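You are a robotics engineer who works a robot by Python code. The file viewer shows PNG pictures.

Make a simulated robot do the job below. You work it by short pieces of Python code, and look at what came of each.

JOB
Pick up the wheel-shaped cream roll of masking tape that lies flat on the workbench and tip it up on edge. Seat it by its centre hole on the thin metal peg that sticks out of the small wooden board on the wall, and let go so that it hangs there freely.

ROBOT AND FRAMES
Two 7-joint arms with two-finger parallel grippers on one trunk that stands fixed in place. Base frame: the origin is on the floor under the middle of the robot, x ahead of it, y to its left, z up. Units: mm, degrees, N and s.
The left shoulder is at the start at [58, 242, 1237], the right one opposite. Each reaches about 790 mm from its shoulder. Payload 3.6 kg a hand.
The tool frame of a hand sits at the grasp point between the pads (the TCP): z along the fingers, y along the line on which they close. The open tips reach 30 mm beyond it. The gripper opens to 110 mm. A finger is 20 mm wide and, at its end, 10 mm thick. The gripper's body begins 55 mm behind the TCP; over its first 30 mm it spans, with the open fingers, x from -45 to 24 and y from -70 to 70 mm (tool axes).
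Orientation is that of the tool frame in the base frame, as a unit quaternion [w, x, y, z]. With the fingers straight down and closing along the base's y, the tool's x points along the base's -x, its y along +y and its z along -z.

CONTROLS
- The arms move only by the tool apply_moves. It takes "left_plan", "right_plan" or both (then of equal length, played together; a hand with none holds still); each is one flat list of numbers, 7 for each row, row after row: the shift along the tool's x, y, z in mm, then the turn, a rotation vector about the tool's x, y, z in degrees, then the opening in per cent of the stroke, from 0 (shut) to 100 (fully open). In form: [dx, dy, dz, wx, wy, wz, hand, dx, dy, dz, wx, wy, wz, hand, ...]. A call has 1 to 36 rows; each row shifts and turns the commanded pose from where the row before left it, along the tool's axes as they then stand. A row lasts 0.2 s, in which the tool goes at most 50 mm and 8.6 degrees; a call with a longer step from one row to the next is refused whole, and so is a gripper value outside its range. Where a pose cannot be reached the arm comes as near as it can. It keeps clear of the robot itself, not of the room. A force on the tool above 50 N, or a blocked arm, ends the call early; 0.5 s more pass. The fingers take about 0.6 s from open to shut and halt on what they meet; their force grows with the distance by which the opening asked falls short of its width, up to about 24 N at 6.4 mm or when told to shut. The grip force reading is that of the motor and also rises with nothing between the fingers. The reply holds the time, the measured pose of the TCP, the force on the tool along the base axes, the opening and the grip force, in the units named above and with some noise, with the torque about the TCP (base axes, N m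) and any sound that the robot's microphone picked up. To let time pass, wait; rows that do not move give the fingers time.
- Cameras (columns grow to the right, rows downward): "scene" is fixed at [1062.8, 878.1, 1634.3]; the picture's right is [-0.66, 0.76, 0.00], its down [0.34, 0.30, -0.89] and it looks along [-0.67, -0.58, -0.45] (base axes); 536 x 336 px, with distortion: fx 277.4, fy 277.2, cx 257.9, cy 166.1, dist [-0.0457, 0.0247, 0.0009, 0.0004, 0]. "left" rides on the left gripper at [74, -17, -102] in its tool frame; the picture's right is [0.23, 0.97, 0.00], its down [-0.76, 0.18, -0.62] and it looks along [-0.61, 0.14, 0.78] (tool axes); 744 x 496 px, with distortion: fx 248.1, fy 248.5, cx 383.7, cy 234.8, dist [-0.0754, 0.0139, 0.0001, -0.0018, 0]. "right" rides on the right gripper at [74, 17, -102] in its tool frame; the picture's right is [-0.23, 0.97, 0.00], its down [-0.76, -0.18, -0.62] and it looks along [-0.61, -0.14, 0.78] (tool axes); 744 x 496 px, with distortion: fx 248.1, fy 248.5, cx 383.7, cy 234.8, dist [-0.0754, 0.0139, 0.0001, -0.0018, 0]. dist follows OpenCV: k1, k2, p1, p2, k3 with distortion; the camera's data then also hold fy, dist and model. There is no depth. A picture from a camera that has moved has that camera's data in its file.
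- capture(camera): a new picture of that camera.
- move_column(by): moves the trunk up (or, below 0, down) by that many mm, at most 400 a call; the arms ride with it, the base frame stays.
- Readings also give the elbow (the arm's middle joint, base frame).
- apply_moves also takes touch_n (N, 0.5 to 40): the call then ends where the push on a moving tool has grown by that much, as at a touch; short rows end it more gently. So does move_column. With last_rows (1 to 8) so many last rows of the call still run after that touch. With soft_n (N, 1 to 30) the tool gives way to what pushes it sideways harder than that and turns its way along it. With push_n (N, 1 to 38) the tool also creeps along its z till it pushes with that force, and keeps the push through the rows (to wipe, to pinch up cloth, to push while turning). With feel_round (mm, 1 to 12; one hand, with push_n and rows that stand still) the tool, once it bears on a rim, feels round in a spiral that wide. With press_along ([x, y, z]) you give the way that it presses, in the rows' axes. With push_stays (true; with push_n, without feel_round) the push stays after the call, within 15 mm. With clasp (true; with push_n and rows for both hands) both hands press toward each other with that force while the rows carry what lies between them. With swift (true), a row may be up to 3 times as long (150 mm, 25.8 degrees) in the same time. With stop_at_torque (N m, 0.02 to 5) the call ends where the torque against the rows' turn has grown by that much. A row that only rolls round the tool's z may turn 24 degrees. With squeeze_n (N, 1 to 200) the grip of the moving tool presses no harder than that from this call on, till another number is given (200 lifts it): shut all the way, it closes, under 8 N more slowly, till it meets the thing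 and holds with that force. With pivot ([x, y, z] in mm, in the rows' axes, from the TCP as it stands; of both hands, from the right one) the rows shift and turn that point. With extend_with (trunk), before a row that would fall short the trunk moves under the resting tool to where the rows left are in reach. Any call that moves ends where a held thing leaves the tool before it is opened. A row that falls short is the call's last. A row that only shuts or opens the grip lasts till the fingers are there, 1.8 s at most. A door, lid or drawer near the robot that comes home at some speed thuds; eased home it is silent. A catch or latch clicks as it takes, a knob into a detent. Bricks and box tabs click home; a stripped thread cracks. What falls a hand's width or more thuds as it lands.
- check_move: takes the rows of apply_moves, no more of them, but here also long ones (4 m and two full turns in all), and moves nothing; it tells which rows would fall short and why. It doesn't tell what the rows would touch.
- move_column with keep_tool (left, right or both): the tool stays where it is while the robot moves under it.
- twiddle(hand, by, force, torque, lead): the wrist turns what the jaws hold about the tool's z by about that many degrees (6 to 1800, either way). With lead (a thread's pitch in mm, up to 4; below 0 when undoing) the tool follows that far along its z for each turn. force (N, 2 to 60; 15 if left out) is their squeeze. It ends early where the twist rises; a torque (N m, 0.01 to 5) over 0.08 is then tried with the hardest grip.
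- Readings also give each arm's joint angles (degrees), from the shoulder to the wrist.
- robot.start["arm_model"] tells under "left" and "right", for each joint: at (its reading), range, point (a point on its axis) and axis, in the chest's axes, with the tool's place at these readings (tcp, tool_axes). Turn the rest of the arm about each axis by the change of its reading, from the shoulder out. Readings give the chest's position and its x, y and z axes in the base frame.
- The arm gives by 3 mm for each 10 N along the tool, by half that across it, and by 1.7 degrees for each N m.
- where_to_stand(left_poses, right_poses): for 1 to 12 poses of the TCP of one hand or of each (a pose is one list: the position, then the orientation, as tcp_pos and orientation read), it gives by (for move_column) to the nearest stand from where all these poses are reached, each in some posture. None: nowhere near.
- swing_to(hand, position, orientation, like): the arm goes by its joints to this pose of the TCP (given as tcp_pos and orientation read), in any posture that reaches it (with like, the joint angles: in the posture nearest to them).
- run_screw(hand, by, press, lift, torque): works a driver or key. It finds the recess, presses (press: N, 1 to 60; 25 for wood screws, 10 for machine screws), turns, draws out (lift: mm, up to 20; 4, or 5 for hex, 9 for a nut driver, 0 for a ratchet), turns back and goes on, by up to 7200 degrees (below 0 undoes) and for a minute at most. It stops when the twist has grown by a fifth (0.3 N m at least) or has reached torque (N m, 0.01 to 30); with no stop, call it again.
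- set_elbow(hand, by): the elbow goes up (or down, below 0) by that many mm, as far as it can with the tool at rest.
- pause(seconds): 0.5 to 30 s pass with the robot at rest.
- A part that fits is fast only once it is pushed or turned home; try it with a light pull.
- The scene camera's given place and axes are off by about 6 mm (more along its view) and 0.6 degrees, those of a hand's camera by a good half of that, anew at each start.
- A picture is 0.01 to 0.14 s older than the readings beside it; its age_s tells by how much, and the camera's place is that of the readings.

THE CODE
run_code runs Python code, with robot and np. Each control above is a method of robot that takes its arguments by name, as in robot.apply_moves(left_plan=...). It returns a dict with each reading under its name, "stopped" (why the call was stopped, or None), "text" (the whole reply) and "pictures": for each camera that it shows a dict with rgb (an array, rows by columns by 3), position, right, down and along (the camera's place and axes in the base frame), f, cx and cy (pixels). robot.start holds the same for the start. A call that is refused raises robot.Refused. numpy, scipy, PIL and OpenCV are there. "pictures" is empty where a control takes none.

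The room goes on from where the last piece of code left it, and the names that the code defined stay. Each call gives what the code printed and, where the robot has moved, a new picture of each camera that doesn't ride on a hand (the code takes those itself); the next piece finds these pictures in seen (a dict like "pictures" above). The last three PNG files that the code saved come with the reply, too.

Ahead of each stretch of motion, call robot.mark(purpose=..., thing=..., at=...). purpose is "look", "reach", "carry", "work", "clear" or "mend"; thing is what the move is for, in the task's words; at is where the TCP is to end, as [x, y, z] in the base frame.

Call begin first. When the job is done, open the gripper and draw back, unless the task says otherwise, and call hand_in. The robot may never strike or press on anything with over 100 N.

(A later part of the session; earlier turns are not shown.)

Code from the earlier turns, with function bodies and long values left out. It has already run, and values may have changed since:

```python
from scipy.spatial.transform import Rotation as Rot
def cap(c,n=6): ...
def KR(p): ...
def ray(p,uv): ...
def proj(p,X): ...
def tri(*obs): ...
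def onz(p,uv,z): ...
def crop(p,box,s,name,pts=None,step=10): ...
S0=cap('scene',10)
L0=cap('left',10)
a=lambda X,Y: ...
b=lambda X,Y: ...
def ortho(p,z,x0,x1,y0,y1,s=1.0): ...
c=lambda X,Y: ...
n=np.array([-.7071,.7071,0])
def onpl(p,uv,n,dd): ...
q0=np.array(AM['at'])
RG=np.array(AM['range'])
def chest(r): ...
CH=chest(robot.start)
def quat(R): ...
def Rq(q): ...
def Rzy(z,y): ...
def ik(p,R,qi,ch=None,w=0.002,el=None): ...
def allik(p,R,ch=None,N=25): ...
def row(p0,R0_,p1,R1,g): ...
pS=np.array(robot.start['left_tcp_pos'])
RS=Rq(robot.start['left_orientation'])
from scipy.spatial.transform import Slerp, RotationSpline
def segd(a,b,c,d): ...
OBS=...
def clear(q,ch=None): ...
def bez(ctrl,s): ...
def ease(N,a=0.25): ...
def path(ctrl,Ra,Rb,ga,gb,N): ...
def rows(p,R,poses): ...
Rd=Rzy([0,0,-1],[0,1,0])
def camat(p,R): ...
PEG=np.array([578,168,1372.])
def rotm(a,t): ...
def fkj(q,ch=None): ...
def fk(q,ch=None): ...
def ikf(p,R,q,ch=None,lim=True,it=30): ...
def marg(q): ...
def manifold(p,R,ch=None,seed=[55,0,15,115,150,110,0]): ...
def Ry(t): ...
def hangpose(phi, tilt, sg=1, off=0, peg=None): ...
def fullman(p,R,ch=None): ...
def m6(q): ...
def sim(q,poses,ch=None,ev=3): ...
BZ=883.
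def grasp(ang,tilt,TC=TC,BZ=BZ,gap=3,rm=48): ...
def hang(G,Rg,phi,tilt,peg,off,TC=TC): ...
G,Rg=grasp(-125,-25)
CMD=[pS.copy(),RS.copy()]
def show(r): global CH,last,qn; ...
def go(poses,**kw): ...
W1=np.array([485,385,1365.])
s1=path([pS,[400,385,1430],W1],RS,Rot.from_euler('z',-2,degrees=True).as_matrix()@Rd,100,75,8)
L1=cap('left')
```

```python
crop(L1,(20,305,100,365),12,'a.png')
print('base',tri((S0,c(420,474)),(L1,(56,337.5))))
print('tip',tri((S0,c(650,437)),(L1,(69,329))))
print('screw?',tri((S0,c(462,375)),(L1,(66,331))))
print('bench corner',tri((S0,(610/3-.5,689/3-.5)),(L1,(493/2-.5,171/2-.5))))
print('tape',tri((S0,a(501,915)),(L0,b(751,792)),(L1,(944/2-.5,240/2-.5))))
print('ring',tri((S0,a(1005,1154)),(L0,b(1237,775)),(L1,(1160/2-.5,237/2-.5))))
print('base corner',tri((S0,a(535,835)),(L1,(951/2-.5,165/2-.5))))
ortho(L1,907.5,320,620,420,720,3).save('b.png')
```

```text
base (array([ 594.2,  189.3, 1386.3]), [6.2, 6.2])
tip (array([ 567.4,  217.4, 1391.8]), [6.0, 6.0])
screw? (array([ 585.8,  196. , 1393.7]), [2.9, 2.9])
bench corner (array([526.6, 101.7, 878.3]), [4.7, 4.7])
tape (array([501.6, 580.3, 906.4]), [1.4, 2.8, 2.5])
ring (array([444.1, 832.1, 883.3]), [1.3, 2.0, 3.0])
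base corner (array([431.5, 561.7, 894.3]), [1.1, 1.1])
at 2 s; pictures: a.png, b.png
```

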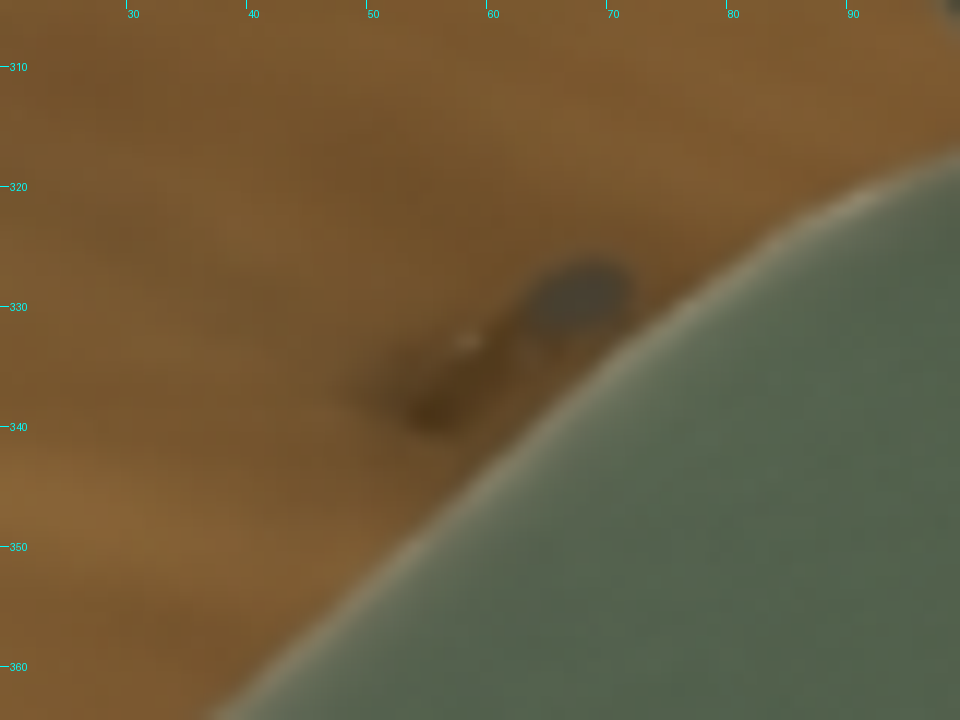

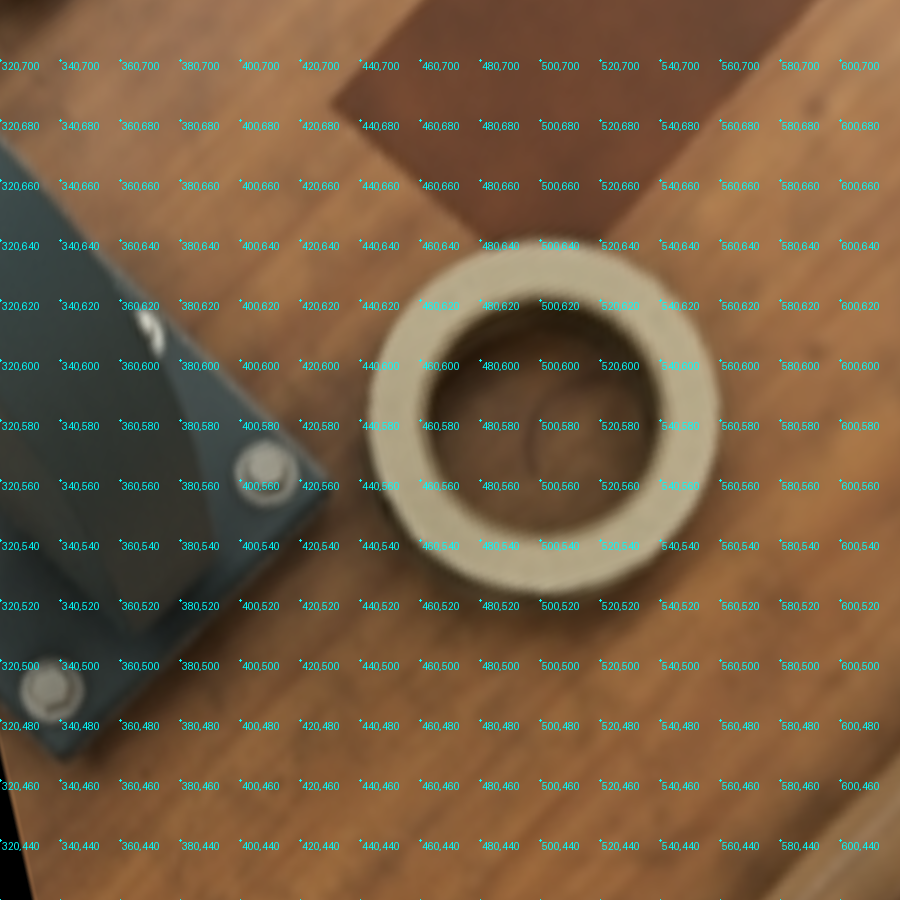

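```python
PEG=np.array([594,189,1389.]);OBS['peg']=(PEG,np.array([567,217,1395.]),3)
TC=np.array([502.,581,907])
def swv(q):
    p,_=fk(q);ax=p[5]-p[1];ax/=np.linalg.norm(ax);dn=np.array([0,0,-1.]);dn-=ax*(dn@ax);dn/=np.linalg.norm(dn);inn=np.cross(dn,ax);e=p[3]-p[1]
    return np.degrees(np.arctan2(e@inn,e@dn))
def at_sw(p,R,q,target):
    q,e=ikf(p,R,q,None,False)
    for i in range(40):
        d=target-swv(q)
        if abs(d)<.5: return q if e<1 else None
        v=np.linalg.svd(fkj(q)[2])[2][-1];g=(swv(q+v*.1)-swv(q))/.1
        q,e=ikf(p,R,q+v*np.clip(d/g,-10,10),None,False)
    return None
def elbow_at(p,R,sw):
    S=fk(q0)[0][1];W=p-190*R[:,2];ax=W-S;D=np.linalg.norm(ax);ax/=D
    a_=(313.4**2-289.5**2+D*D)/(2*D);r_=np.sqrt(max(0,313.4**2-a_**2))
    dn=np.array([0,0,-1.]);dn-=ax*(dn@ax);dn/=np.linalg.norm(dn);inn=np.cross(dn,ax)
    return S+ax*a_+r_*(dn*np.cos(np.radians(sw))+inn*np.sin(np.radians(sw)))
def feas(p,R):
    ms=[]
    for seed in ([55,0,15,100,140,120,60],[80,-15,65,90,70,125,20]): ms+=manifold(p,R,None,seed)
    ok=[x for x in ms if x[5]>0 and x[4]>0 and marg(x)>0]
    return sorted(set(int(round(swv(x)/5)*5) for x in ok)),(round(max(marg(x) for x in ok)) if ok else None),(min(clear(x)[:3] for x in ok[::3]) if ok else None)
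def wpath(Pa,Ra,Pb,Rb,mids,N,g=0,warp=lambda s:s):
    Wa=Pa-190*Ra[:,2];Wb=Pb-190*Rb[:,2];sl=Slerp([0,1],Rot.from_matrix([Ra,Rb]))
    out=[]
    for s in ease(N):
        R=sl(min(1,max(0,warp(s)))).as_matrix();out.append((bez([Wa,Wa+mids[0],Wb+mids[1],Wb],s)+190*R[:,2],R,g))
    return out
print('swivel now',swv(qn),'start',swv(q0))
for ang,tilt,phi in[(-125,-25,40),(-120,-20,45),(-120,-20,20),(-110,-10,30)]:
    G,Rg=grasp(ang,tilt,TC);H0,Rh=hang(G,Rg,phi,tilt,PEG,75,TC);H1,_=hang(G,Rg,phi,tilt,PEG,0,TC)
    print(ang,tilt,phi,'turn',np.degrees(Rot.from_matrix(Rg.T@Rh).magnitude()).round())
    ps=wpath(G,Rg,H0,Rh,[np.array([0,-10,110]),np.array([50,40,-90])],16)[::2]+[(H0,Rh,0),(H1,Rh,0)]
    for p,R,g in ps: print('  ',p.round(),round(p@n),feas(p,R))
```

```text
swivel now 107.39136230715744 start 115.39324219974631
-125 -25 40 turn 100.0
   [484. 536. 920.] 37 ([-55, -50, -45, -40, -35, -30, -25, -20, -15, -10, -5, 0, 5, 10, 15, 20, 25, 30, 35, 40, 45, 50, 55, 60, 65, 70, 75, 80, 85, 90, 95, 100, 110, 115, 120, 125, 130], 33, (22, 'fore', 'pressTop'))
   [505. 526. 939.] 15 ([-50, -45, -40, -35, -30, -25, -20, -15, -10, -5, 0, 5, 10, 15, 20, 25, 30, 35, 40, 45, 50, 55, 60, 65, 70, 75, 80, 85, 90, 100, 105, 110, 115, 120, 125, 130], 31, (25, 'fore', 'pressTop'))
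   [529. 492. 982.] -26 ([-40, -35, -30, -25, -20, -15, -10, -5, 0, 5, 10, 15, 20, 25, 30, 35, 40, 45, 50, 55, 60, 65, 70, 75, 80, 85, 90, 95, 100, 105, 110, 115, 120, 125, 130], 27, (29, 'fore', 'lever'))
   [ 537.  441. 1042.] -68 ([-30, -25, -20, -15, -10, -5, 15, 25, 30, 35, 40, 45, 55, 60, 65, 70, 75, 80, 85, 90, 95, 100, 105, 110, 115, 120, 125, 130, 135], 17, (47, 'fore', 'lever'))
   [ 531.  381. 1113.] -106 ([-20, -15, -10, 50, 55, 60, 65, 120, 125, 130, 135, 140], 11, (64, 'fore', 'lever'))
   [ 515.  319. 1194.] -139 ([-10, -5, 140, 145], 8, (66, 'fore', 'lever'))
   [ 496.  266. 1277.] -162 ([-5, 0], 5, (93, 'fore', 'lever'))
   [ 486.  242. 1323.] -172 ([0, 5], 7, (69, 'fing', 'peg'))
   [ 485.  239. 1329.] -173 ([5], 7, (65, 'fing', 'peg'))
   [ 538.  186. 1329.] -248 ([0, 5, 10, 15, 20, 25, 30, 35], 17, (25, 'body', 'peg'))
-120 -20 45 turn 104.0
   [487. 536. 920.] 35 ([-50, -45, -40, -35, -30, -25, -20, -15, -10, -5, 0, 5, 10, 15, 20, 25, 30, 35, 40, 45, 50, 55, 60, 65, 70, 75, 80, 85, 90, 100, 105, 110, 115, 120, 125, 130], 33, (16, 'fore', 'pressTop'))
   [509. 527. 940.] 13 ([-45, -40, -35, -30, -25, -20, -15, -10, -5, 0, 5, 10, 15, 20, 25, 30, 35, 40, 45, 50, 55, 60, 65, 70, 75, 80, 90, 95, 100, 105, 110, 115, 120, 125, 130], 32, (20, 'fore', 'pressTop'))
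   [536. 495. 985.] -29 ([-35, -30, -25, -20, -15, -10, -5, 0, 5, 10, 15, 20, 25, 30, 35, 40, 45, 50, 55, 60, 65, 70, 75, 80, 85, 90, 95, 100, 105, 115, 120, 125, 130, 135], 28, (29, 'fore', 'pressTop'))
   [ 547.  445. 1043.] -72 ([-25, -20, -15, -10, -5, 0, 5, 10, 15, 20, 25, 30, 35, 40, 45, 50, 55, 60, 65, 70, 75, 80, 85, 90, 95, 100, 105, 110, 120, 125, 130, 135, 140], 19, (56, 'fore', 'lever'))
   [ 541.  386. 1112.] -110 ([-15, -10, -5, 0, 5, 45, 50, 55, 60, 65, 70, 115, 120, 125, 130, 135, 140, 145], 14, (61, 'fore', 'lever'))
   [ 524.  323. 1191.] -142 ([-5, 0, 5, 140, 145, 150], 10, (58, 'fore', 'lever'))
   [ 501.  269. 1273.] -164 ([5, 10, 145, 150], 9, (82, 'fore', 'lever'))
   [ 488.  245. 1319.] -172 ([10, 15, 150], 7, (70, 'fing', 'peg'))
   [ 487.  242. 1325.] -173 ([10, 15, 150], 7, (66, 'fing', 'peg'))
   [ 540.  189. 1325.] -248 ([10, 15, 20, 25, 30, 35], 13, (28, 'body', 'peg'))
-120 -20 20 turn 95.0
   [486. 535. 920.] 34 ([-50, -45, -40, -35, -30, -25, -20, -15, -10, -5, 0, 5, 10, 15, 20, 25, 30, 35, 40, 45, 50, 55, 60, 65, 70, 75, 80, 85, 90, 100, 105, 110, 115, 120, 125, 130], 33, (16, 'fore', 'pressTop'))
   [505. 520. 941.] 11 ([-45, -40, -35, -30, -25, -20, -15, -10, -5, 0, 5, 10, 15, 20, 25, 30, 35, 40, 45, 50, 55, 60, 65, 70, 75, 85, 90, 95, 100, 105, 110, 115, 125, 130, 135], 31, (20, 'fore', 'pressTop'))
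   [527. 481. 988.] -32 ([-35, -30, -25, -20, -15, -10, -5, 0, 5, 10, 15, 20, 25, 30, 35, 40, 45, 50, 55, 60, 65, 70, 75, 85, 90, 95, 100, 105, 110, 115, 120, 125, 130, 140], 24, (27, 'fore', 'lever'))
   [ 534.  428. 1051.] -75 ([-25, -20, -15, 45, 50, 55, 60, 65, 70, 75, 80, 85, 90, 95, 100, 105, 110, 115, 120, 125, 130, 135, 145], 17, (41, 'fore', 'lever'))
   [ 527.  368. 1125.] -112 ([-15, 70, 75, 80, 105, 110, 115, 120, 125, 130, 135, 140, 145], 13, (52, 'fore', 'lever'))
   [ 511.  309. 1209.] -143 ([-5, 130, 135, 140, 145, 150], 8, (50, 'fore', 'lever'))
   [ 492.  260. 1292.] -164 ([145, 150, 155], 5, (81, 'fore', 'lever'))
   [ 482.  238. 1338.] -172 ([10, 145], 1, (62, 'fing', 'peg'))
   [ 481.  236. 1344.] -173 ([10, 145], 1, (59, 'fing', 'peg'))
   [ 534.  182. 1344.] -248 ([10, 15, 20], 11, (24, 'body', 'peg'))
-110 -10 30 turn 102.0
   [492. 534. 920.] 30 ([-40, -35, -30, -25, -20, -15, -10, -5, 0, 5, 10, 15, 20, 25, 30, 35, 40, 45, 50, 55, 60, 65, 70, 75, 80, 85, 90, 95, 100, 105, 110, 120, 125, 130, 135], 33, (2, 'fore', 'pressTop'))
   [513. 522. 944.] 6 ([-30, -25, -20, -15, -10, -5, 0, 5, 10, 15, 20, 25, 30, 35, 40, 45, 50, 55, 60, 65, 70, 75, 80, 85, 90, 95, 105, 110, 115, 120, 125, 130, 135], 31, (9, 'fore', 'pressTop'))
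   [541. 486. 993.] -38 ([-20, -15, -10, -5, 0, 5, 10, 20, 25, 30, 35, 40, 50, 55, 60, 65, 75, 80, 85, 90, 95, 100, 105, 115, 120, 125, 130, 135, 140], 26, (35, 'fore', 'pressTop'))
   [ 552.  434. 1054.] -83 ([-15, -10, -5, 0, 5, 10, 15, 20, 25, 30, 35, 40, 45, 50, 55, 60, 65, 70, 75, 80, 85, 90, 95, 105, 110, 115, 120, 125, 130, 135, 140, 145], 18, (53, 'fore', 'lever'))
   [ 547.  374. 1124.] -122 ([-5, 0, 5, 10, 65, 70, 75, 80, 85, 90, 95, 100, 105, 110, 115, 120, 125, 130, 135, 140, 145, 155], 14, (45, 'fore', 'lever'))
   [ 528.  314. 1202.] -151 ([10, 15, 130, 135, 140, 145, 150, 155, 160], 9, (40, 'fore', 'lever'))
   [ 502.  263. 1282.] -169 ([15, 20, 140, 145, 150, 155, 160], 7, (58, 'fore', 'lever'))
   [ 486.  241. 1327.] -173 ([25, 145, 150, 155], 5, (65, 'fing', 'peg'))
   [ 484.  238. 1333.] -174 ([25, 145, 150, 155], 5, (62, 'fing', 'peg'))
   [ 537.  185. 1333.] -249 ([25, 30, 35, 40], 7, (30, 'body', 'peg'))
at 2 s; pictures: none, as the robot has not moved
```

```python
def cost(q):
    m=np.minimum(q-RG[:,0],RG[:,1]-q);return np.sum(np.maximum(0,25-m)**2)
def sim2(q,poses,ev=0):
    worst=(999,);mm=999;ee=0;mx=0
    for i,(p,R,g) in enumerate(poses):
        qp=q.copy()
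        q,e=ikf(p,R,q)
        for k in range(4):
            v=np.linalg.svd(fkj(q)[2])[2][-1];gr=(cost(q+.1*v)-cost(q-.1*v))/.2
            q,e=ikf(p,R,q-v*np.clip(gr*.15,-3,3))
        c_=clear(q);worst=min(worst,c_);mm=min(mm,marg(q));ee=max(ee,e);mx=max(mx,np.abs(q-qp).max())
        if ev and (i%ev==0 or i==len(poses)-1): print(p.round(),q.round().astype(int),round(swv(q)),round(e,1),c_)
    return q,worst[:3],round(mm),round(ee),round(mx)
print(sim2(q0,s1))
for ang,tilt,phi in[(-125,-25,60),(-125,-25,45),(-120,-15,60),(-120,-15,150),(-110,-10,135),(-110,-10,90),(-90,0,60),(-90,0,90),(-90,0,135),(-60,0,135),(-60,0,180),(-50,15,180),(-50,15,135),(-50,20,90),(-50,20,45),(-50,20,-150),(-50,30,30),(-50,0,-150)]:
    G,Rg=grasp(ang,tilt,TC);H0,Rh=hang(G,Rg,phi,tilt,PEG,65,TC);H1,_=hang(G,Rg,phi,tilt,PEG,0,TC)
    PG=G+[0,0,75]
    s2=path([CMD[0],CMD[0]+[45,10,-110],PG+[20,-35,110],PG],CMD[1],Rg,75,45,13)+path([PG,G],Rg,Rg,45,45,3)
    o2=sim2(qn,s2)
    s4=wpath(G,Rg,H0,Rh,[np.array([10,-20,110]),np.array([50,20,-90])],22)+path([H0,H1],Rh,Rh,0,0,3)
    o4=sim2(o2[0],s4)
    pl=[];p_,R_=CMD
    for p1,R1,g in s2[1::2]+s4: pl+=row(p_,R_,p1,R1,g);p_,R_=p1,R1
    print(ang,tilt,phi,'turn',np.degrees(Rot.from_matrix(Rg.T@Rh).magnitude()).round(),round(swv(o2[0])),o2[1:],'|',o4[0].round().astype(int),o4[1:],robot.check_move(left_plan=pl)['text'][:110])
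```

```text
(array([138.29385843, -12.71395983, 101.6183205 ,  59.16495975,
        -1.62273071, 141.07511493,  74.6042685 ]), (98, 'fing', 'lever'), 2, 0, 8)
-125 -25 60 turn 109.0 104 ((29, 'cam', 'pressCol'), 10, 0, 6) | [161 -22 146 118 101  85 -27] ((30, 'cam', 'pressCol'), 0, 43, 11) every row is in reach
-125 -25 45 turn 102.0 104 ((29, 'cam', 'pressCol'), 10, 0, 6) | [164 -22 146 115  92  83  -5] ((30, 'cam', 'pressCol'), -1, 39, 8) every row is in reach
-120 -15 60 turn 112.0 104 ((11, 'cam', 'pressCol'), 10, 0, 6) | [158 -22 146 118  99  97 -34] ((12, 'cam', 'pressCol'), -1, 18, 9) every row is in reach
-120 -15 150 turn 169.0 104 ((11, 'cam', 'pressCol'), 10, 0, 6) | [ 138  -20  136  106  107  127 -135] ((12, 'cam', 'pressCol'), 3, 0, 23) every row is in reach
-110 -10 135 turn 166.0 101 ((6, 'cam', 'pressCol'), 9, 0, 6) | [ 140  -21  136  107  103  123 -118] ((7, 'cam', 'pressCol'), 2, 0, 18) every row is in reach
-110 -10 90 turn 135.0 101 ((6, 'cam', 'pressCol'), 9, 0, 6) | [149 -24 143 116 103 110 -71] ((7, 'cam', 'pressCol'), -1, 0, 13) every row is in reach
-90 0 60 turn 129.0 92 ((4, 'cam', 'pressCol'), 9, 0, 7) | [148 -23 141 114  90 123 -47] ((5, 'cam', 'pressCol'), 0, 0, 10) every row is in reach
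-90 0 90 turn 149.0 92 ((4, 'cam', 'pressCol'), 9, 0, 7) | [142 -22 136 109  90 126 -76] ((5, 'cam', 'pressCol'), 1, 0, 12) every row is in reach
-90 0 135 turn 180.0 92 ((4, 'cam', 'pressCol'), 9, 0, 7) | [ 79 -21  52 101 150 145 -66] ((5, 'cam', 'pressCol'), 1, 0, 20) every row is in reach
-60 0 135 turn 159.0 79 ((54, 'cam', 'pressCol'), 9, 0, 8) | [139  -7 145 119  54 164 172] ((27, 'fore', 'lever'), 0, 151, 10) left hand would fall short: row 24, 25, 26, 27, 28, 29, 30, 31, 32, 33 (row 24: joint 6, 7 at its end (1 is at
-60 0 180 turn 129.0 79 ((54, 'cam', 'pressCol'), 9, 0, 8) | [130 -22 117 104  71 164 172] ((19, 'fore', 'lever'), -1, 65, 11) left hand would fall short: row 28, 29, 30, 31, 32, 33 (row 28: joint 6, 7 at its end (1 is at the shoulder); 
-50 15 180 turn 123.0 62 ((41, 'body', 'pressCol'), 7, 0, 10) | [131 -22 109 102  57 164 172] ((30, 'fore', 'lever'), -1, 88, 8) left hand would fall short: row 26, 27, 28, 29, 30, 31, 32, 33 (row 26: joint 6, 7 at its end (1 is at the sho
-50 15 135 turn 152.0 62 ((41, 'body', 'pressCol'), 7, 0, 10) | [138  -8 137 114  40 164 172] ((-3, 'fore', 'lever'), 0, 177, 10) left hand would fall short: row 24, 25, 26, 27, 28, 29, 30, 31, 32, 33 (row 24: joint 6, 7 at its end (1 is at
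-50 20 90 turn 176.0 56 ((32, 'body', 'pressCol'), 6, 0, 10) | [ 75 -11  45  89 159 161 -29] ((34, 'body', 'pressCol'), 0, 29, 15) every row is in reach
-50 20 45 turn 145.0 56 ((32, 'body', 'pressCol'), 6, 0, 10) | [ 73 -22  54 102 164 155  17] ((34, 'body', 'pressCol'), 0, 15, 10) every row is in reach
-50 20 -150 turn 107.0 56 ((32, 'body', 'pressCol'), 6, 0, 10) | [118 -22  82  91  73 164 172] ((25, 'fing', 'peg'), 0, 62, 22) left hand would fall short: row 26, 27, 28, 29, 30, 31, 32, 33 (row 26: joint 2, 7 at its end (1 is at the sho
-50 30 30 turn 135.0 43 ((16, 'body', 'pressCol'), 5, 0, 12) | [ 77 -22  64  95 164 161  20] ((17, 'body', 'pressCol'), 0, 44, 15) left hand would fall short: row 25, 27, 28, 29, 30, 31, 32, 33 (row 25: joint 6 at its end (1 is at the should
-50 0 -150 turn 107.0 75 ((69, 'body', 'pressCol'), 9, 0, 8) | [133 -22 116  97  89 141 172] ((6, 'fing', 'peg'), 0, 22, 9) left hand would fall short: row 32, 33 (row 32: joint 2, 7 at its end (1 is at the shoulder); short by 14.0 mm
at 2 s; pictures: scene
```

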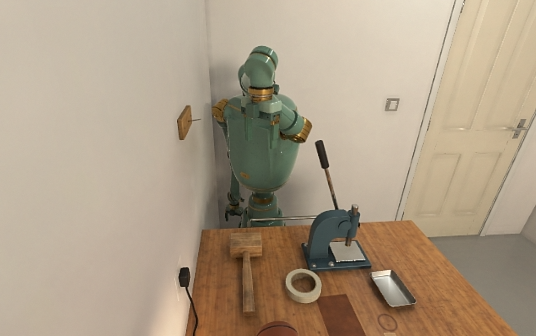

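```python
def tapepts(P_,R,cin,ain):
    c_=P_+R@cin;a_=R@ain;e1=R[:,1];e2=np.cross(a_,e1);th=np.linspace(0,2*np.pi,16,endpoint=False)
    ring=58*(np.cos(th)[:,None]*e1+np.sin(th)[:,None]*e2)
    return np.concatenate([c_+ring+12.5*a_,c_+ring-12.5*a_])
def tclear(pts):
    s=np.linspace(0,1,25)[:,None]
    o=[(round(np.min(np.linalg.norm(pts[:,None]-(c_+(d-c_)*s)[None],axis=2))-r),k) for k,(c_,d,r) in OBS.items()]
    return min(o+[(round((pts@n).min()+286),'wall'),(round(pts[:,2].min()-BZ),'bench')])
def swingsim(qa,qb,cin,ain,pr=False):
    A=fk(qa)[0][7];B=fk(qb)[0][7];dev=0;w=(999,);wt=(999,);Ln=0;pl=A
    for s in np.linspace(0,1,13):
        q=qa+(qb-qa)*s;p,R=fk(q);d=segd(p[7],p[7],A,B);dev=max(dev,d);c_=clear(q);t_=tclear(tapepts(p[7],R,cin,ain));w=min(w,c_);wt=min(wt,t_);Ln+=np.linalg.norm(p[7]-pl);pl=p[7]
        if pr: print(p[7].round(),R[:,2].round(2),round(d),c_,t_)
    return round(dev),round(Ln),w[:3],wt
for ang,tilt,phi in[(-125,-25,45),(-125,-25,90),(-120,-20,0),(-60,0,0),(-60,0,45),(-60,0,90),(-60,0,135),(-60,0,180)]:
    G,Rg=grasp(ang,tilt,TC);H0,Rh=hang(G,Rg,phi,tilt,PEG,80,TC)
    cin=Rg.T@(TC-[0,0,12.5]-G);ain=Rg.T@[0,0,-1]
    PG=G+[0,0,75]
    s2=path([CMD[0],CMD[0]+[45,10,-110],PG+[20,-35,110],PG],CMD[1],Rg,75,45,13)+path([PG,G],Rg,Rg,45,45,3)+path([G,G+[10,-30,100]],Rg,Rg,45,45,3)
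    qa=sim2(qn,s2)[0]
    ms=[x for x in manifold(H0,Rh,None,[55,0,15,115,70,-100,0]) if x[5]<0]
    qb=max(ms,key=lambda x:min(marg(x),18)-.02*abs(swv(x)-15))
    print(ang,tilt,phi,qa.round().astype(int),qb.round().astype(int),round(swv(qb)),swingsim(qa,qb,cin,ain,(ang,phi)==(-60,0)))
```

```text
-125 -25 45 [100  -4 107  61  25  93  68] [  62   16    9  129  104 -144   15] -2 (414, 1138, (-56, 'fore', 'lever'), (44, 'peg'))
-125 -25 90 [100  -4 107  61  25  93  68] [  51   -3   22  133   72 -118  -67] 18 (336, 930, (-15, 'fore', 'lever'), (44, 'peg'))
-120 -20 0 [100  -3 106  62  30  96  68] [  70   21    9  116  125 -142   58] -1 (432, 1194, (-47, 'fore', 'lever'), (44, 'peg'))
[ 536.  509. 1016.] [ 0.  0. -1.] 0 (93, 'body', 'pressTop', 'wall', 178, 'upper') (51, 'pressCol')
[ 513.  593. 1039.] [-0.01  0.36 -0.93] 89 (62, 'cam', 'pressTop', 'wall', 181, 'upper') (69, 'pressTop')
[ 492.  662. 1090.] [-0.01  0.68 -0.73] 176 (55, 'cam', 'pressTop', 'wall', 183, 'upper') (111, 'pressTop')
[ 476.  709. 1165.] [ 0.01  0.91 -0.42] 256 (56, 'fore', 'lever', 'wall', 186, 'upper') (162, 'pressTop')
[ 464.  724. 1254.] [ 0.05  1.   -0.04] 323 (39, 'fore', 'lever', 'wall', 189, 'upper') (221, 'pressTop')
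[ 459.  705. 1345.] [0.11 0.93 0.34] 363 (22, 'fore', 'lever', 'wall', 192, 'upper') (211, 'lever')
[ 459.  653. 1423.] [0.2  0.72 0.66] 370 (6, 'fore', 'lever', 'wall', 194, 'upper') (198, 'lever')
[ 463.  577. 1478.] [0.29 0.41 0.87] 343 (-10, 'fore', 'lever', 'wall', 198, 'upper') (197, 'lever')
[ 468.  487. 1502.] [0.39 0.04 0.92] 288 (-19, 'fore', 'lever', 'wall', 201, 'upper') (191, 'wall')
[ 473.  398. 1495.] [ 0.48 -0.3   0.82] 214 (-12, 'fore', 'lever', 'wall', 204, 'upper') (133, 'wall')
[ 477.  321. 1461.] [ 0.57 -0.57  0.6 ] 136 (8, 'fore', 'lever', 'wall', 150, 'fing') (61, 'peg')
[ 478.  266. 1410.] [ 0.64 -0.71  0.3 ] 63 (33, 'fore', 'lever', 'wall', 109, 'fing') (58, 'peg')
[ 478.  237. 1354.] [ 0.71 -0.71  0.  ] 0 (55, 'fing', 'peg', 'wall', 88, 'fing') (44, 'peg')
-60 0 0 [ 89   1  84  60  63 112 113] [  60    6   24  124  108 -129   36] 17 (370, 1045, (-19, 'fore', 'lever'), (44, 'peg'))
-60 0 45 [ 89   1  84  60  63 112 113] [  53    8   24  123  106 -120  -18] 13 (370, 1027, (-17, 'fore', 'lever'), (44, 'peg'))
-60 0 90 [ 89   1  84  60  63 112 113] [  54    7   28  117  107 -121  -70] 16 (355, 981, (-5, 'fore', 'lever'), (44, 'peg'))
-60 0 135 [ 89   1  84  60  63 112 113] [  58   10   28  108  107 -120 -119] 16 (351, 966, (0, 'fore', 'lever'), (44, 'peg'))
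-60 0 180 [ 89   1  84  60  63 112 113] [  72    0   38  103  108 -143 -156] 36 (319, 923, (15, 'fore', 'lever'), (44, 'peg'))
at 2 s; pictures: none, as the robot has not moved
```

```python
for ang,tilt,phi in[(-125,-25,45),(-125,-25,55),(-125,-25,65),(-128,-30,55),(-128,-30,65)]:
    G,Rg=grasp(ang,tilt,TC);H0,Rh=hang(G,Rg,phi,tilt,PEG,70,TC);H1,_=hang(G,Rg,phi,tilt,PEG,0,TC)
    cin=Rg.T@(TC-[0,0,12.5]-G);ain=Rg.T@[0,0,-1]
    PG=G+[0,0,75]
    s2=path([CMD[0],CMD[0]+[45,10,-110],PG+[20,-35,110],PG],CMD[1],Rg,75,45,13)+path([PG,G],Rg,Rg,45,45,3)+path([G,G+[20,-30,100]],Rg,Rg,45,45,3)
    qa=sim2(qn,s2)[0]
    print(ang,tilt,phi,feas(H0+n*40,Rh),feas(H0,Rh),feas(H1,Rh))
    ms=[x for x in manifold(H0,Rh,None,[55,0,15,115,150,130,50]) if x[5]>0 and x[4]>0]
    qb=max(ms,key=marg)
    for qq in (qa,ikf(s2[-1][0],Rg,[70,-3,63,71,70,121,39])[0]):
        print('   ',qq.round().astype(int),qb.round().astype(int),round(swv(qb)),swingsim(qq,qb,cin,ain,(ang,phi)==(-125,55)))
```

```text
-125 -25 45 ([5], 4, (91, 'fing', 'peg')) ([5, 10], 8, (63, 'fing', 'peg')) ([0, 5, 10, 15, 20, 25, 30, 35], 16, (27, 'body', 'peg'))
    [ 99  -3 107  57  24  96  69] [ 63   8  12 128 154 155  65] 7 (174, 633, (-30, 'fore', 'lever'), (20, 'pressCol'))
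    [ 76   0  60  57  50 130  44] [ 63   8  12 128 154 155  65] 7 (118, 495, (41, 'fore', 'lever'), (35, 'peg'))
-125 -25 55 ([5, 10, 15], 7, (93, 'fing', 'peg')) ([5, 10, 15, 20], 13, (65, 'fing', 'peg')) ([5, 10, 15, 20, 25, 30], 14, (30, 'body', 'peg'))
[ 501.  507. 1017.] [-0.35  0.24 -0.91] 0 (63, 'fing', 'pressCol', 'wall', 163, 'upper') (61, 'pressCol')
[ 478.  522. 1014.] [-0.31  0.16 -0.94] 27 (38, 'fing', 'pressCol', 'wall', 165, 'upper') (33, 'pressCol')
[ 465.  536. 1019.] [-0.23  0.11 -0.97] 46 (24, 'fing', 'pressCol', 'wall', 168, 'upper') (19, 'pressCol')
[ 462.  551. 1033.] [-0.09  0.11 -0.99] 61 (25, 'fing', 'pressCol', 'wall', 171, 'upper') (20, 'pressCol')
[ 466.  564. 1057.] [ 0.07  0.14 -0.99] 78 (39, 'cam', 'lever', 'wall', 173, 'upper') (36, 'pressCol')
[ 477.  573. 1090.] [ 0.24  0.21 -0.95] 100 (19, 'fore', 'lever', 'wall', 176, 'upper') (54, 'pressTop')
[ 492.  572. 1133.] [ 0.42  0.27 -0.86] 125 (-3, 'fore', 'lever', 'wall', 179, 'upper') (84, 'pressTop')
[ 508.  557. 1181.] [ 0.6   0.3  -0.74] 146 (-23, 'fore', 'lever', 'wall', 182, 'upper') (126, 'pressTop')
[ 523.  524. 1229.] [ 0.75  0.28 -0.6 ] 155 (-22, 'fore', 'lever', 'wall', 185, 'upper') (175, 'pressTop')
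[ 533.  473. 1273.] [ 0.87  0.2  -0.45] 148 (6, 'fore', 'lever', 'wall', 188, 'upper') (188, 'lever')
[ 534.  405. 1306.] [ 0.94  0.04 -0.32] 120 (42, 'fore', 'lever', 'wall', 170, 'fing') (156, 'wall')
[ 522.  325. 1322.] [ 0.95 -0.17 -0.25] 70 (80, 'fore', 'lever', 'wall', 120, 'fing') (81, 'peg')
[ 494.  241. 1319.] [ 0.89 -0.4  -0.24] 0 (65, 'fing', 'peg', 'wall', 80, 'fing') (36, 'peg')
    [ 99  -3 107  57  24  96  69] [ 61   3  15 130 152 149  55] 11 (155, 605, (-23, 'fore', 'lever'), (19, 'pressCol'))
[ 501.  507. 1017.] [-0.35  0.24 -0.91] 0 (63, 'fing', 'pressCol', 'wall', 173, 'fore') (61, 'pressCol')
[ 509.  510. 1029.] [-0.22  0.21 -0.95] 14 (72, 'fing', 'pressCol', 'wall', 182, 'upper') (69, 'pressCol')
[ 519.  512. 1046.] [-0.07  0.2  -0.98] 29 (87, 'fing', 'pressCol', 'wall', 184, 'upper') (83, 'pressCol')
[ 531.  510. 1068.] [ 0.09  0.2  -0.98] 48 (94, 'cam', 'pressTop', 'wall', 185, 'upper') (102, 'pressCol')
[ 544.  505. 1096.] [ 0.25  0.2  -0.95] 67 (85, 'fore', 'lever', 'wall', 187, 'upper') (126, 'pressCol')
[ 555.  494. 1127.] [ 0.41  0.19 -0.89] 84 (67, 'fore', 'lever', 'wall', 188, 'upper') (152, 'pressTop')
[ 564.  477. 1161.] [ 0.56  0.17 -0.81] 98 (53, 'fore', 'lever', 'wall', 190, 'upper') (179, 'wall')
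[ 569.  452. 1197.] [ 0.69  0.14 -0.71] 105 (46, 'fore', 'lever', 'wall', 182, 'fing') (159, 'wall')
[ 568.  421. 1231.] [ 0.8   0.07 -0.6 ] 104 (47, 'fore', 'lever', 'wall', 159, 'fing') (137, 'wall')
[ 561.  382. 1263.] [ 0.87 -0.02 -0.49] 94 (58, 'fore', 'lever', 'wall', 135, 'fing') (116, 'wall')
[ 546.  338. 1289.] [ 0.91 -0.13 -0.38] 74 (74, 'fore', 'lever', 'wall', 114, 'fing') (97, 'wall')
[ 524.  291. 1308.] [ 0.92 -0.26 -0.3 ] 43 (81, 'fing', 'peg', 'wall', 95, 'fing') (50, 'peg')
[ 494.  241. 1319.] [ 0.89 -0.4  -0.24] 0 (65, 'fing', 'peg', 'wall', 80, 'fing') (36, 'peg')
    [ 76   0  60  57  50 130  44] [ 61   3  15 130 152 149  55] 11 (105, 473, (46, 'fore', 'lever'), (36, 'peg'))
-125 -25 65 ([15, 20, 150], 9, (94, 'fing', 'peg')) ([10, 15, 20, 25, 30, 35, 40], 12, (67, 'fing', 'peg')) ([5, 10, 15, 20, 25, 30], 11, (34, 'body', 'peg'))
    [ 99  -3 107  57  24  96  69] [ 61 -10  23 132 139 151  29] 26 (96, 512, (3, 'fore', 'lever'), (18, 'pressCol'))
    [ 76   0  60  57  50 130  44] [ 61 -10  23 132 139 151  29] 26 (77, 435, (63, 'fing', 'pressCol'), (35, 'peg'))
-128 -30 55 ([0, 5], 7, (93, 'fing', 'peg')) ([-5, 0, 5, 10, 15], 13, (65, 'fing', 'peg')) ([-10, -5, 0, 5, 10, 15, 20, 25, 30], 18, (29, 'body', 'peg'))
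    [ 98  -3 107  55  19  96  69] [ 61   9   8 131 151 149  62] 2 (181, 655, (-29, 'fore', 'lever'), (11, 'pressCol'))
    [ 75  -1  59  55  48 129  44] [ 61   9   8 131 151 149  62] 2 (118, 493, (50, 'fore', 'lever'), (36, 'peg'))
-128 -30 65 ([5, 10, 15], 7, (94, 'fing', 'peg')) ([0, 5, 10, 15, 20, 25, 30, 35], 11, (67, 'fing', 'peg')) ([-5, 0, 5, 10, 15, 20, 25], 15, (33, 'body', 'peg'))
    [ 98  -3 107  55  19  96  69] [ 61  -9  18 133 133 152  31] 22 (99, 529, (8, 'fore', 'lever'), (8, 'pressCol'))
    [ 75  -1  59  55  48 129  44] [ 61  -9  18 133 133 152  31] 22 (77, 435, (61, 'fing', 'pressCol'), (35, 'peg'))
at 2 s; pictures: none, as the robot has not moved
```

```python
G,Rg=grasp(-125,-25,TC);PG=G+[16,-12,65]
s2=path([CMD[0],CMD[0]+[40,5,-120],PG+[25,-35,100],PG],CMD[1],Rg,75,40,13)
print(sim2(qn,s2));sim(qn,s2,ev=0)
print(robot.check_move(left_plan=rows(*CMD,s2))['text'])
robot.mark(purpose='reach',thing='roll of masking tape',at=[float(x) for x in G.round()])
r=go(s2);print(swv(qn))
L2=cap('left');S2=cap('scene')
crop(L2,(0,0,744,496),2,'a.png',step=50)
ortho(L2,907,420,590,500,670,5).save('b.png')
```

```text
(array([ 94.08806513,   0.67567175, 106.00728038,  52.74092036,
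        28.03928135,  93.83295447,  69.87814211]), (56, 'fing', 'pressCol'), 9, 0, 6)
worst (56, 'fing', 'pressCol', 'wall', 175, 'upper')
rows 13 max step 45.7 4.2
every row is in reach
rows 13 max step 45.7 4.2
clock: 5.2
left_tcp_pos: [495.2, 525.4, 982.8]
left_orientation: [-0.207, 0.294, 0.931, 0.065]
left_wrist_force: [0.8, 0.4, 0.1]
left_ft_torque: [-0.03, -0.01, 0.02]
left_gripper_width: 43.2
left_grasp_force: 0.0
left_joint angles: [89.7, -0.1, 96.1, 52.5, 35.2, 100.1, 64.9]
left_elbow: [367.0, 274.7, 1199.3]
left joints allow a turn about the tool's z of: [260.0, -120.0]
trunk travel left (down, up): [-352.0, 411.0]
chest position: [38.6, 0.1, 1239.5]
chest axes: [[0.9945, 0.0, -0.1048], [0.0, 1.0, 0.0], [0.1048, 0.0, 0.9945]]
stopped None clear (56, 'fing', 'pressCol', 'wall', 176, 'upper')
cmd [496.8 525.2 982.4] rot err [0.02 0.06 0.06]
92.87004760230228
at 5 s; pictures: scene, a.png, b.png
```

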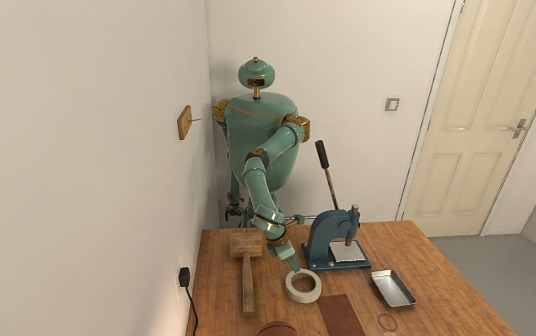

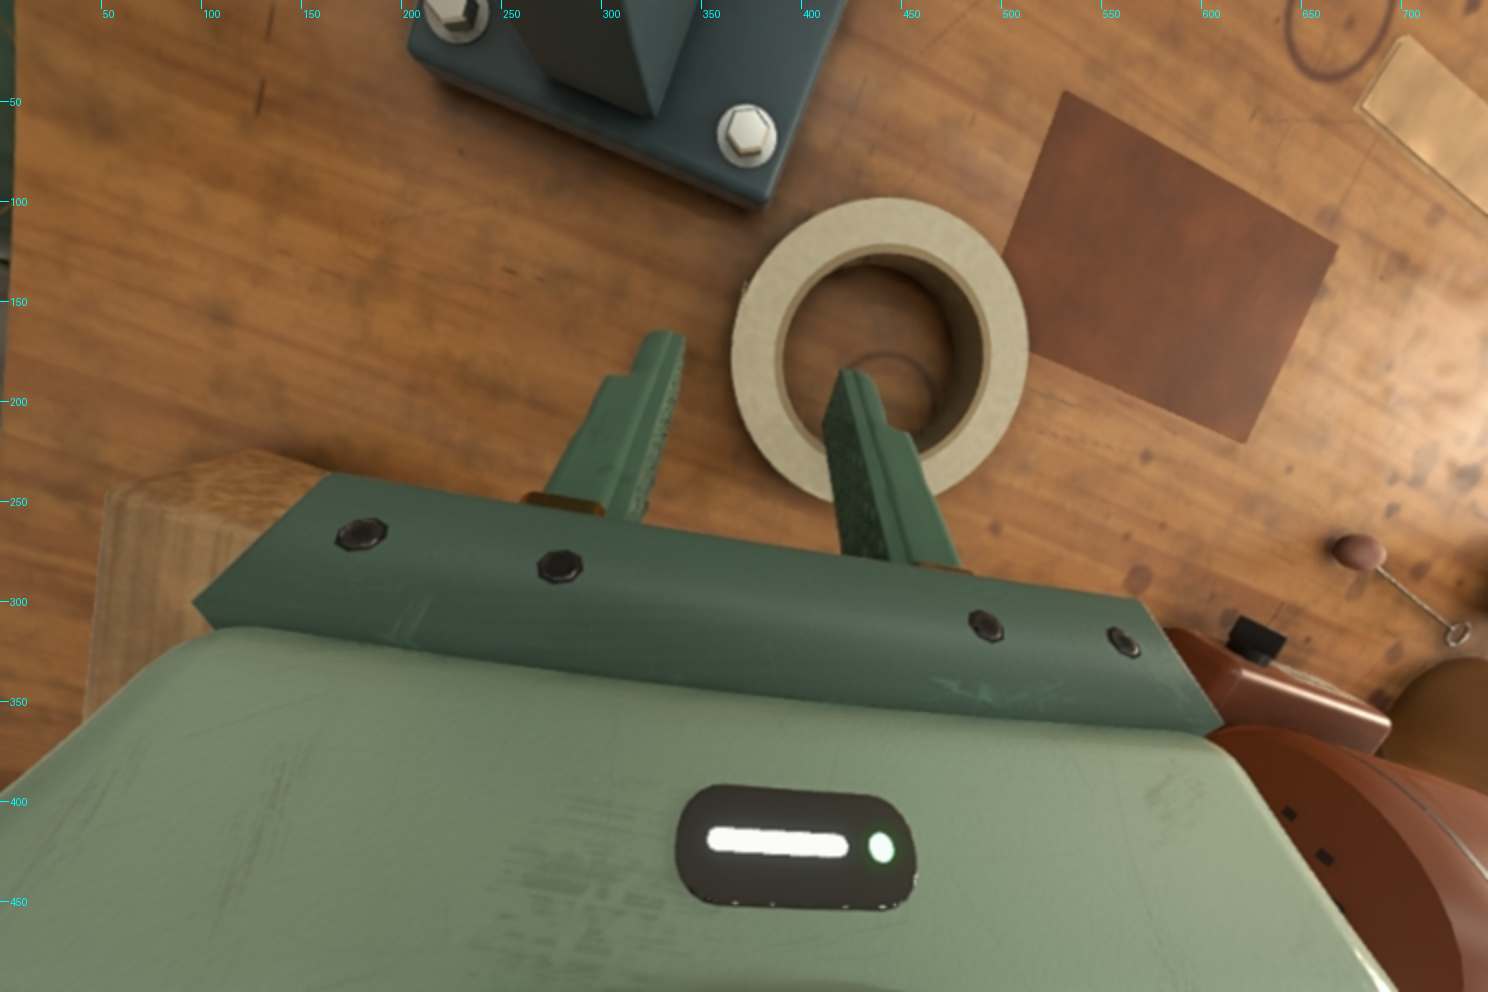

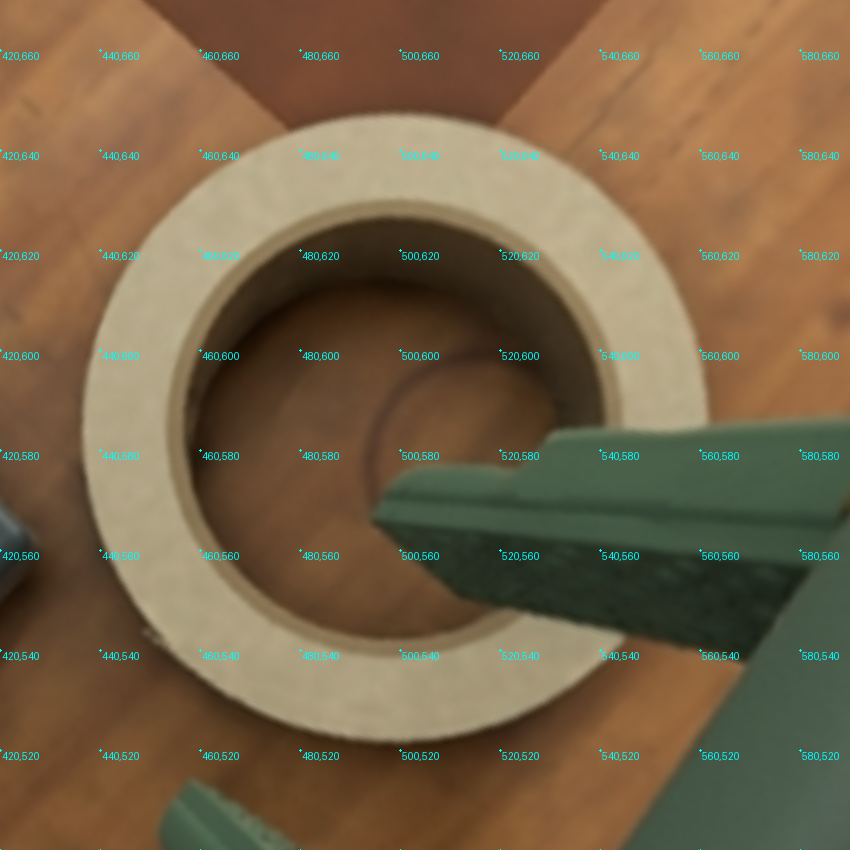

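```python
crop(L1,(430,0,650,200),6,'a.png')
crop(L2,(190,0,450,230),6,'b.png')
crop(L2,(480,0,744,310),5,'c.png')
print(L2['position'])
```

```text
[ 467.3  524.9 1106.4]
at 5 s; pictures: a.png, b.png, c.png
```

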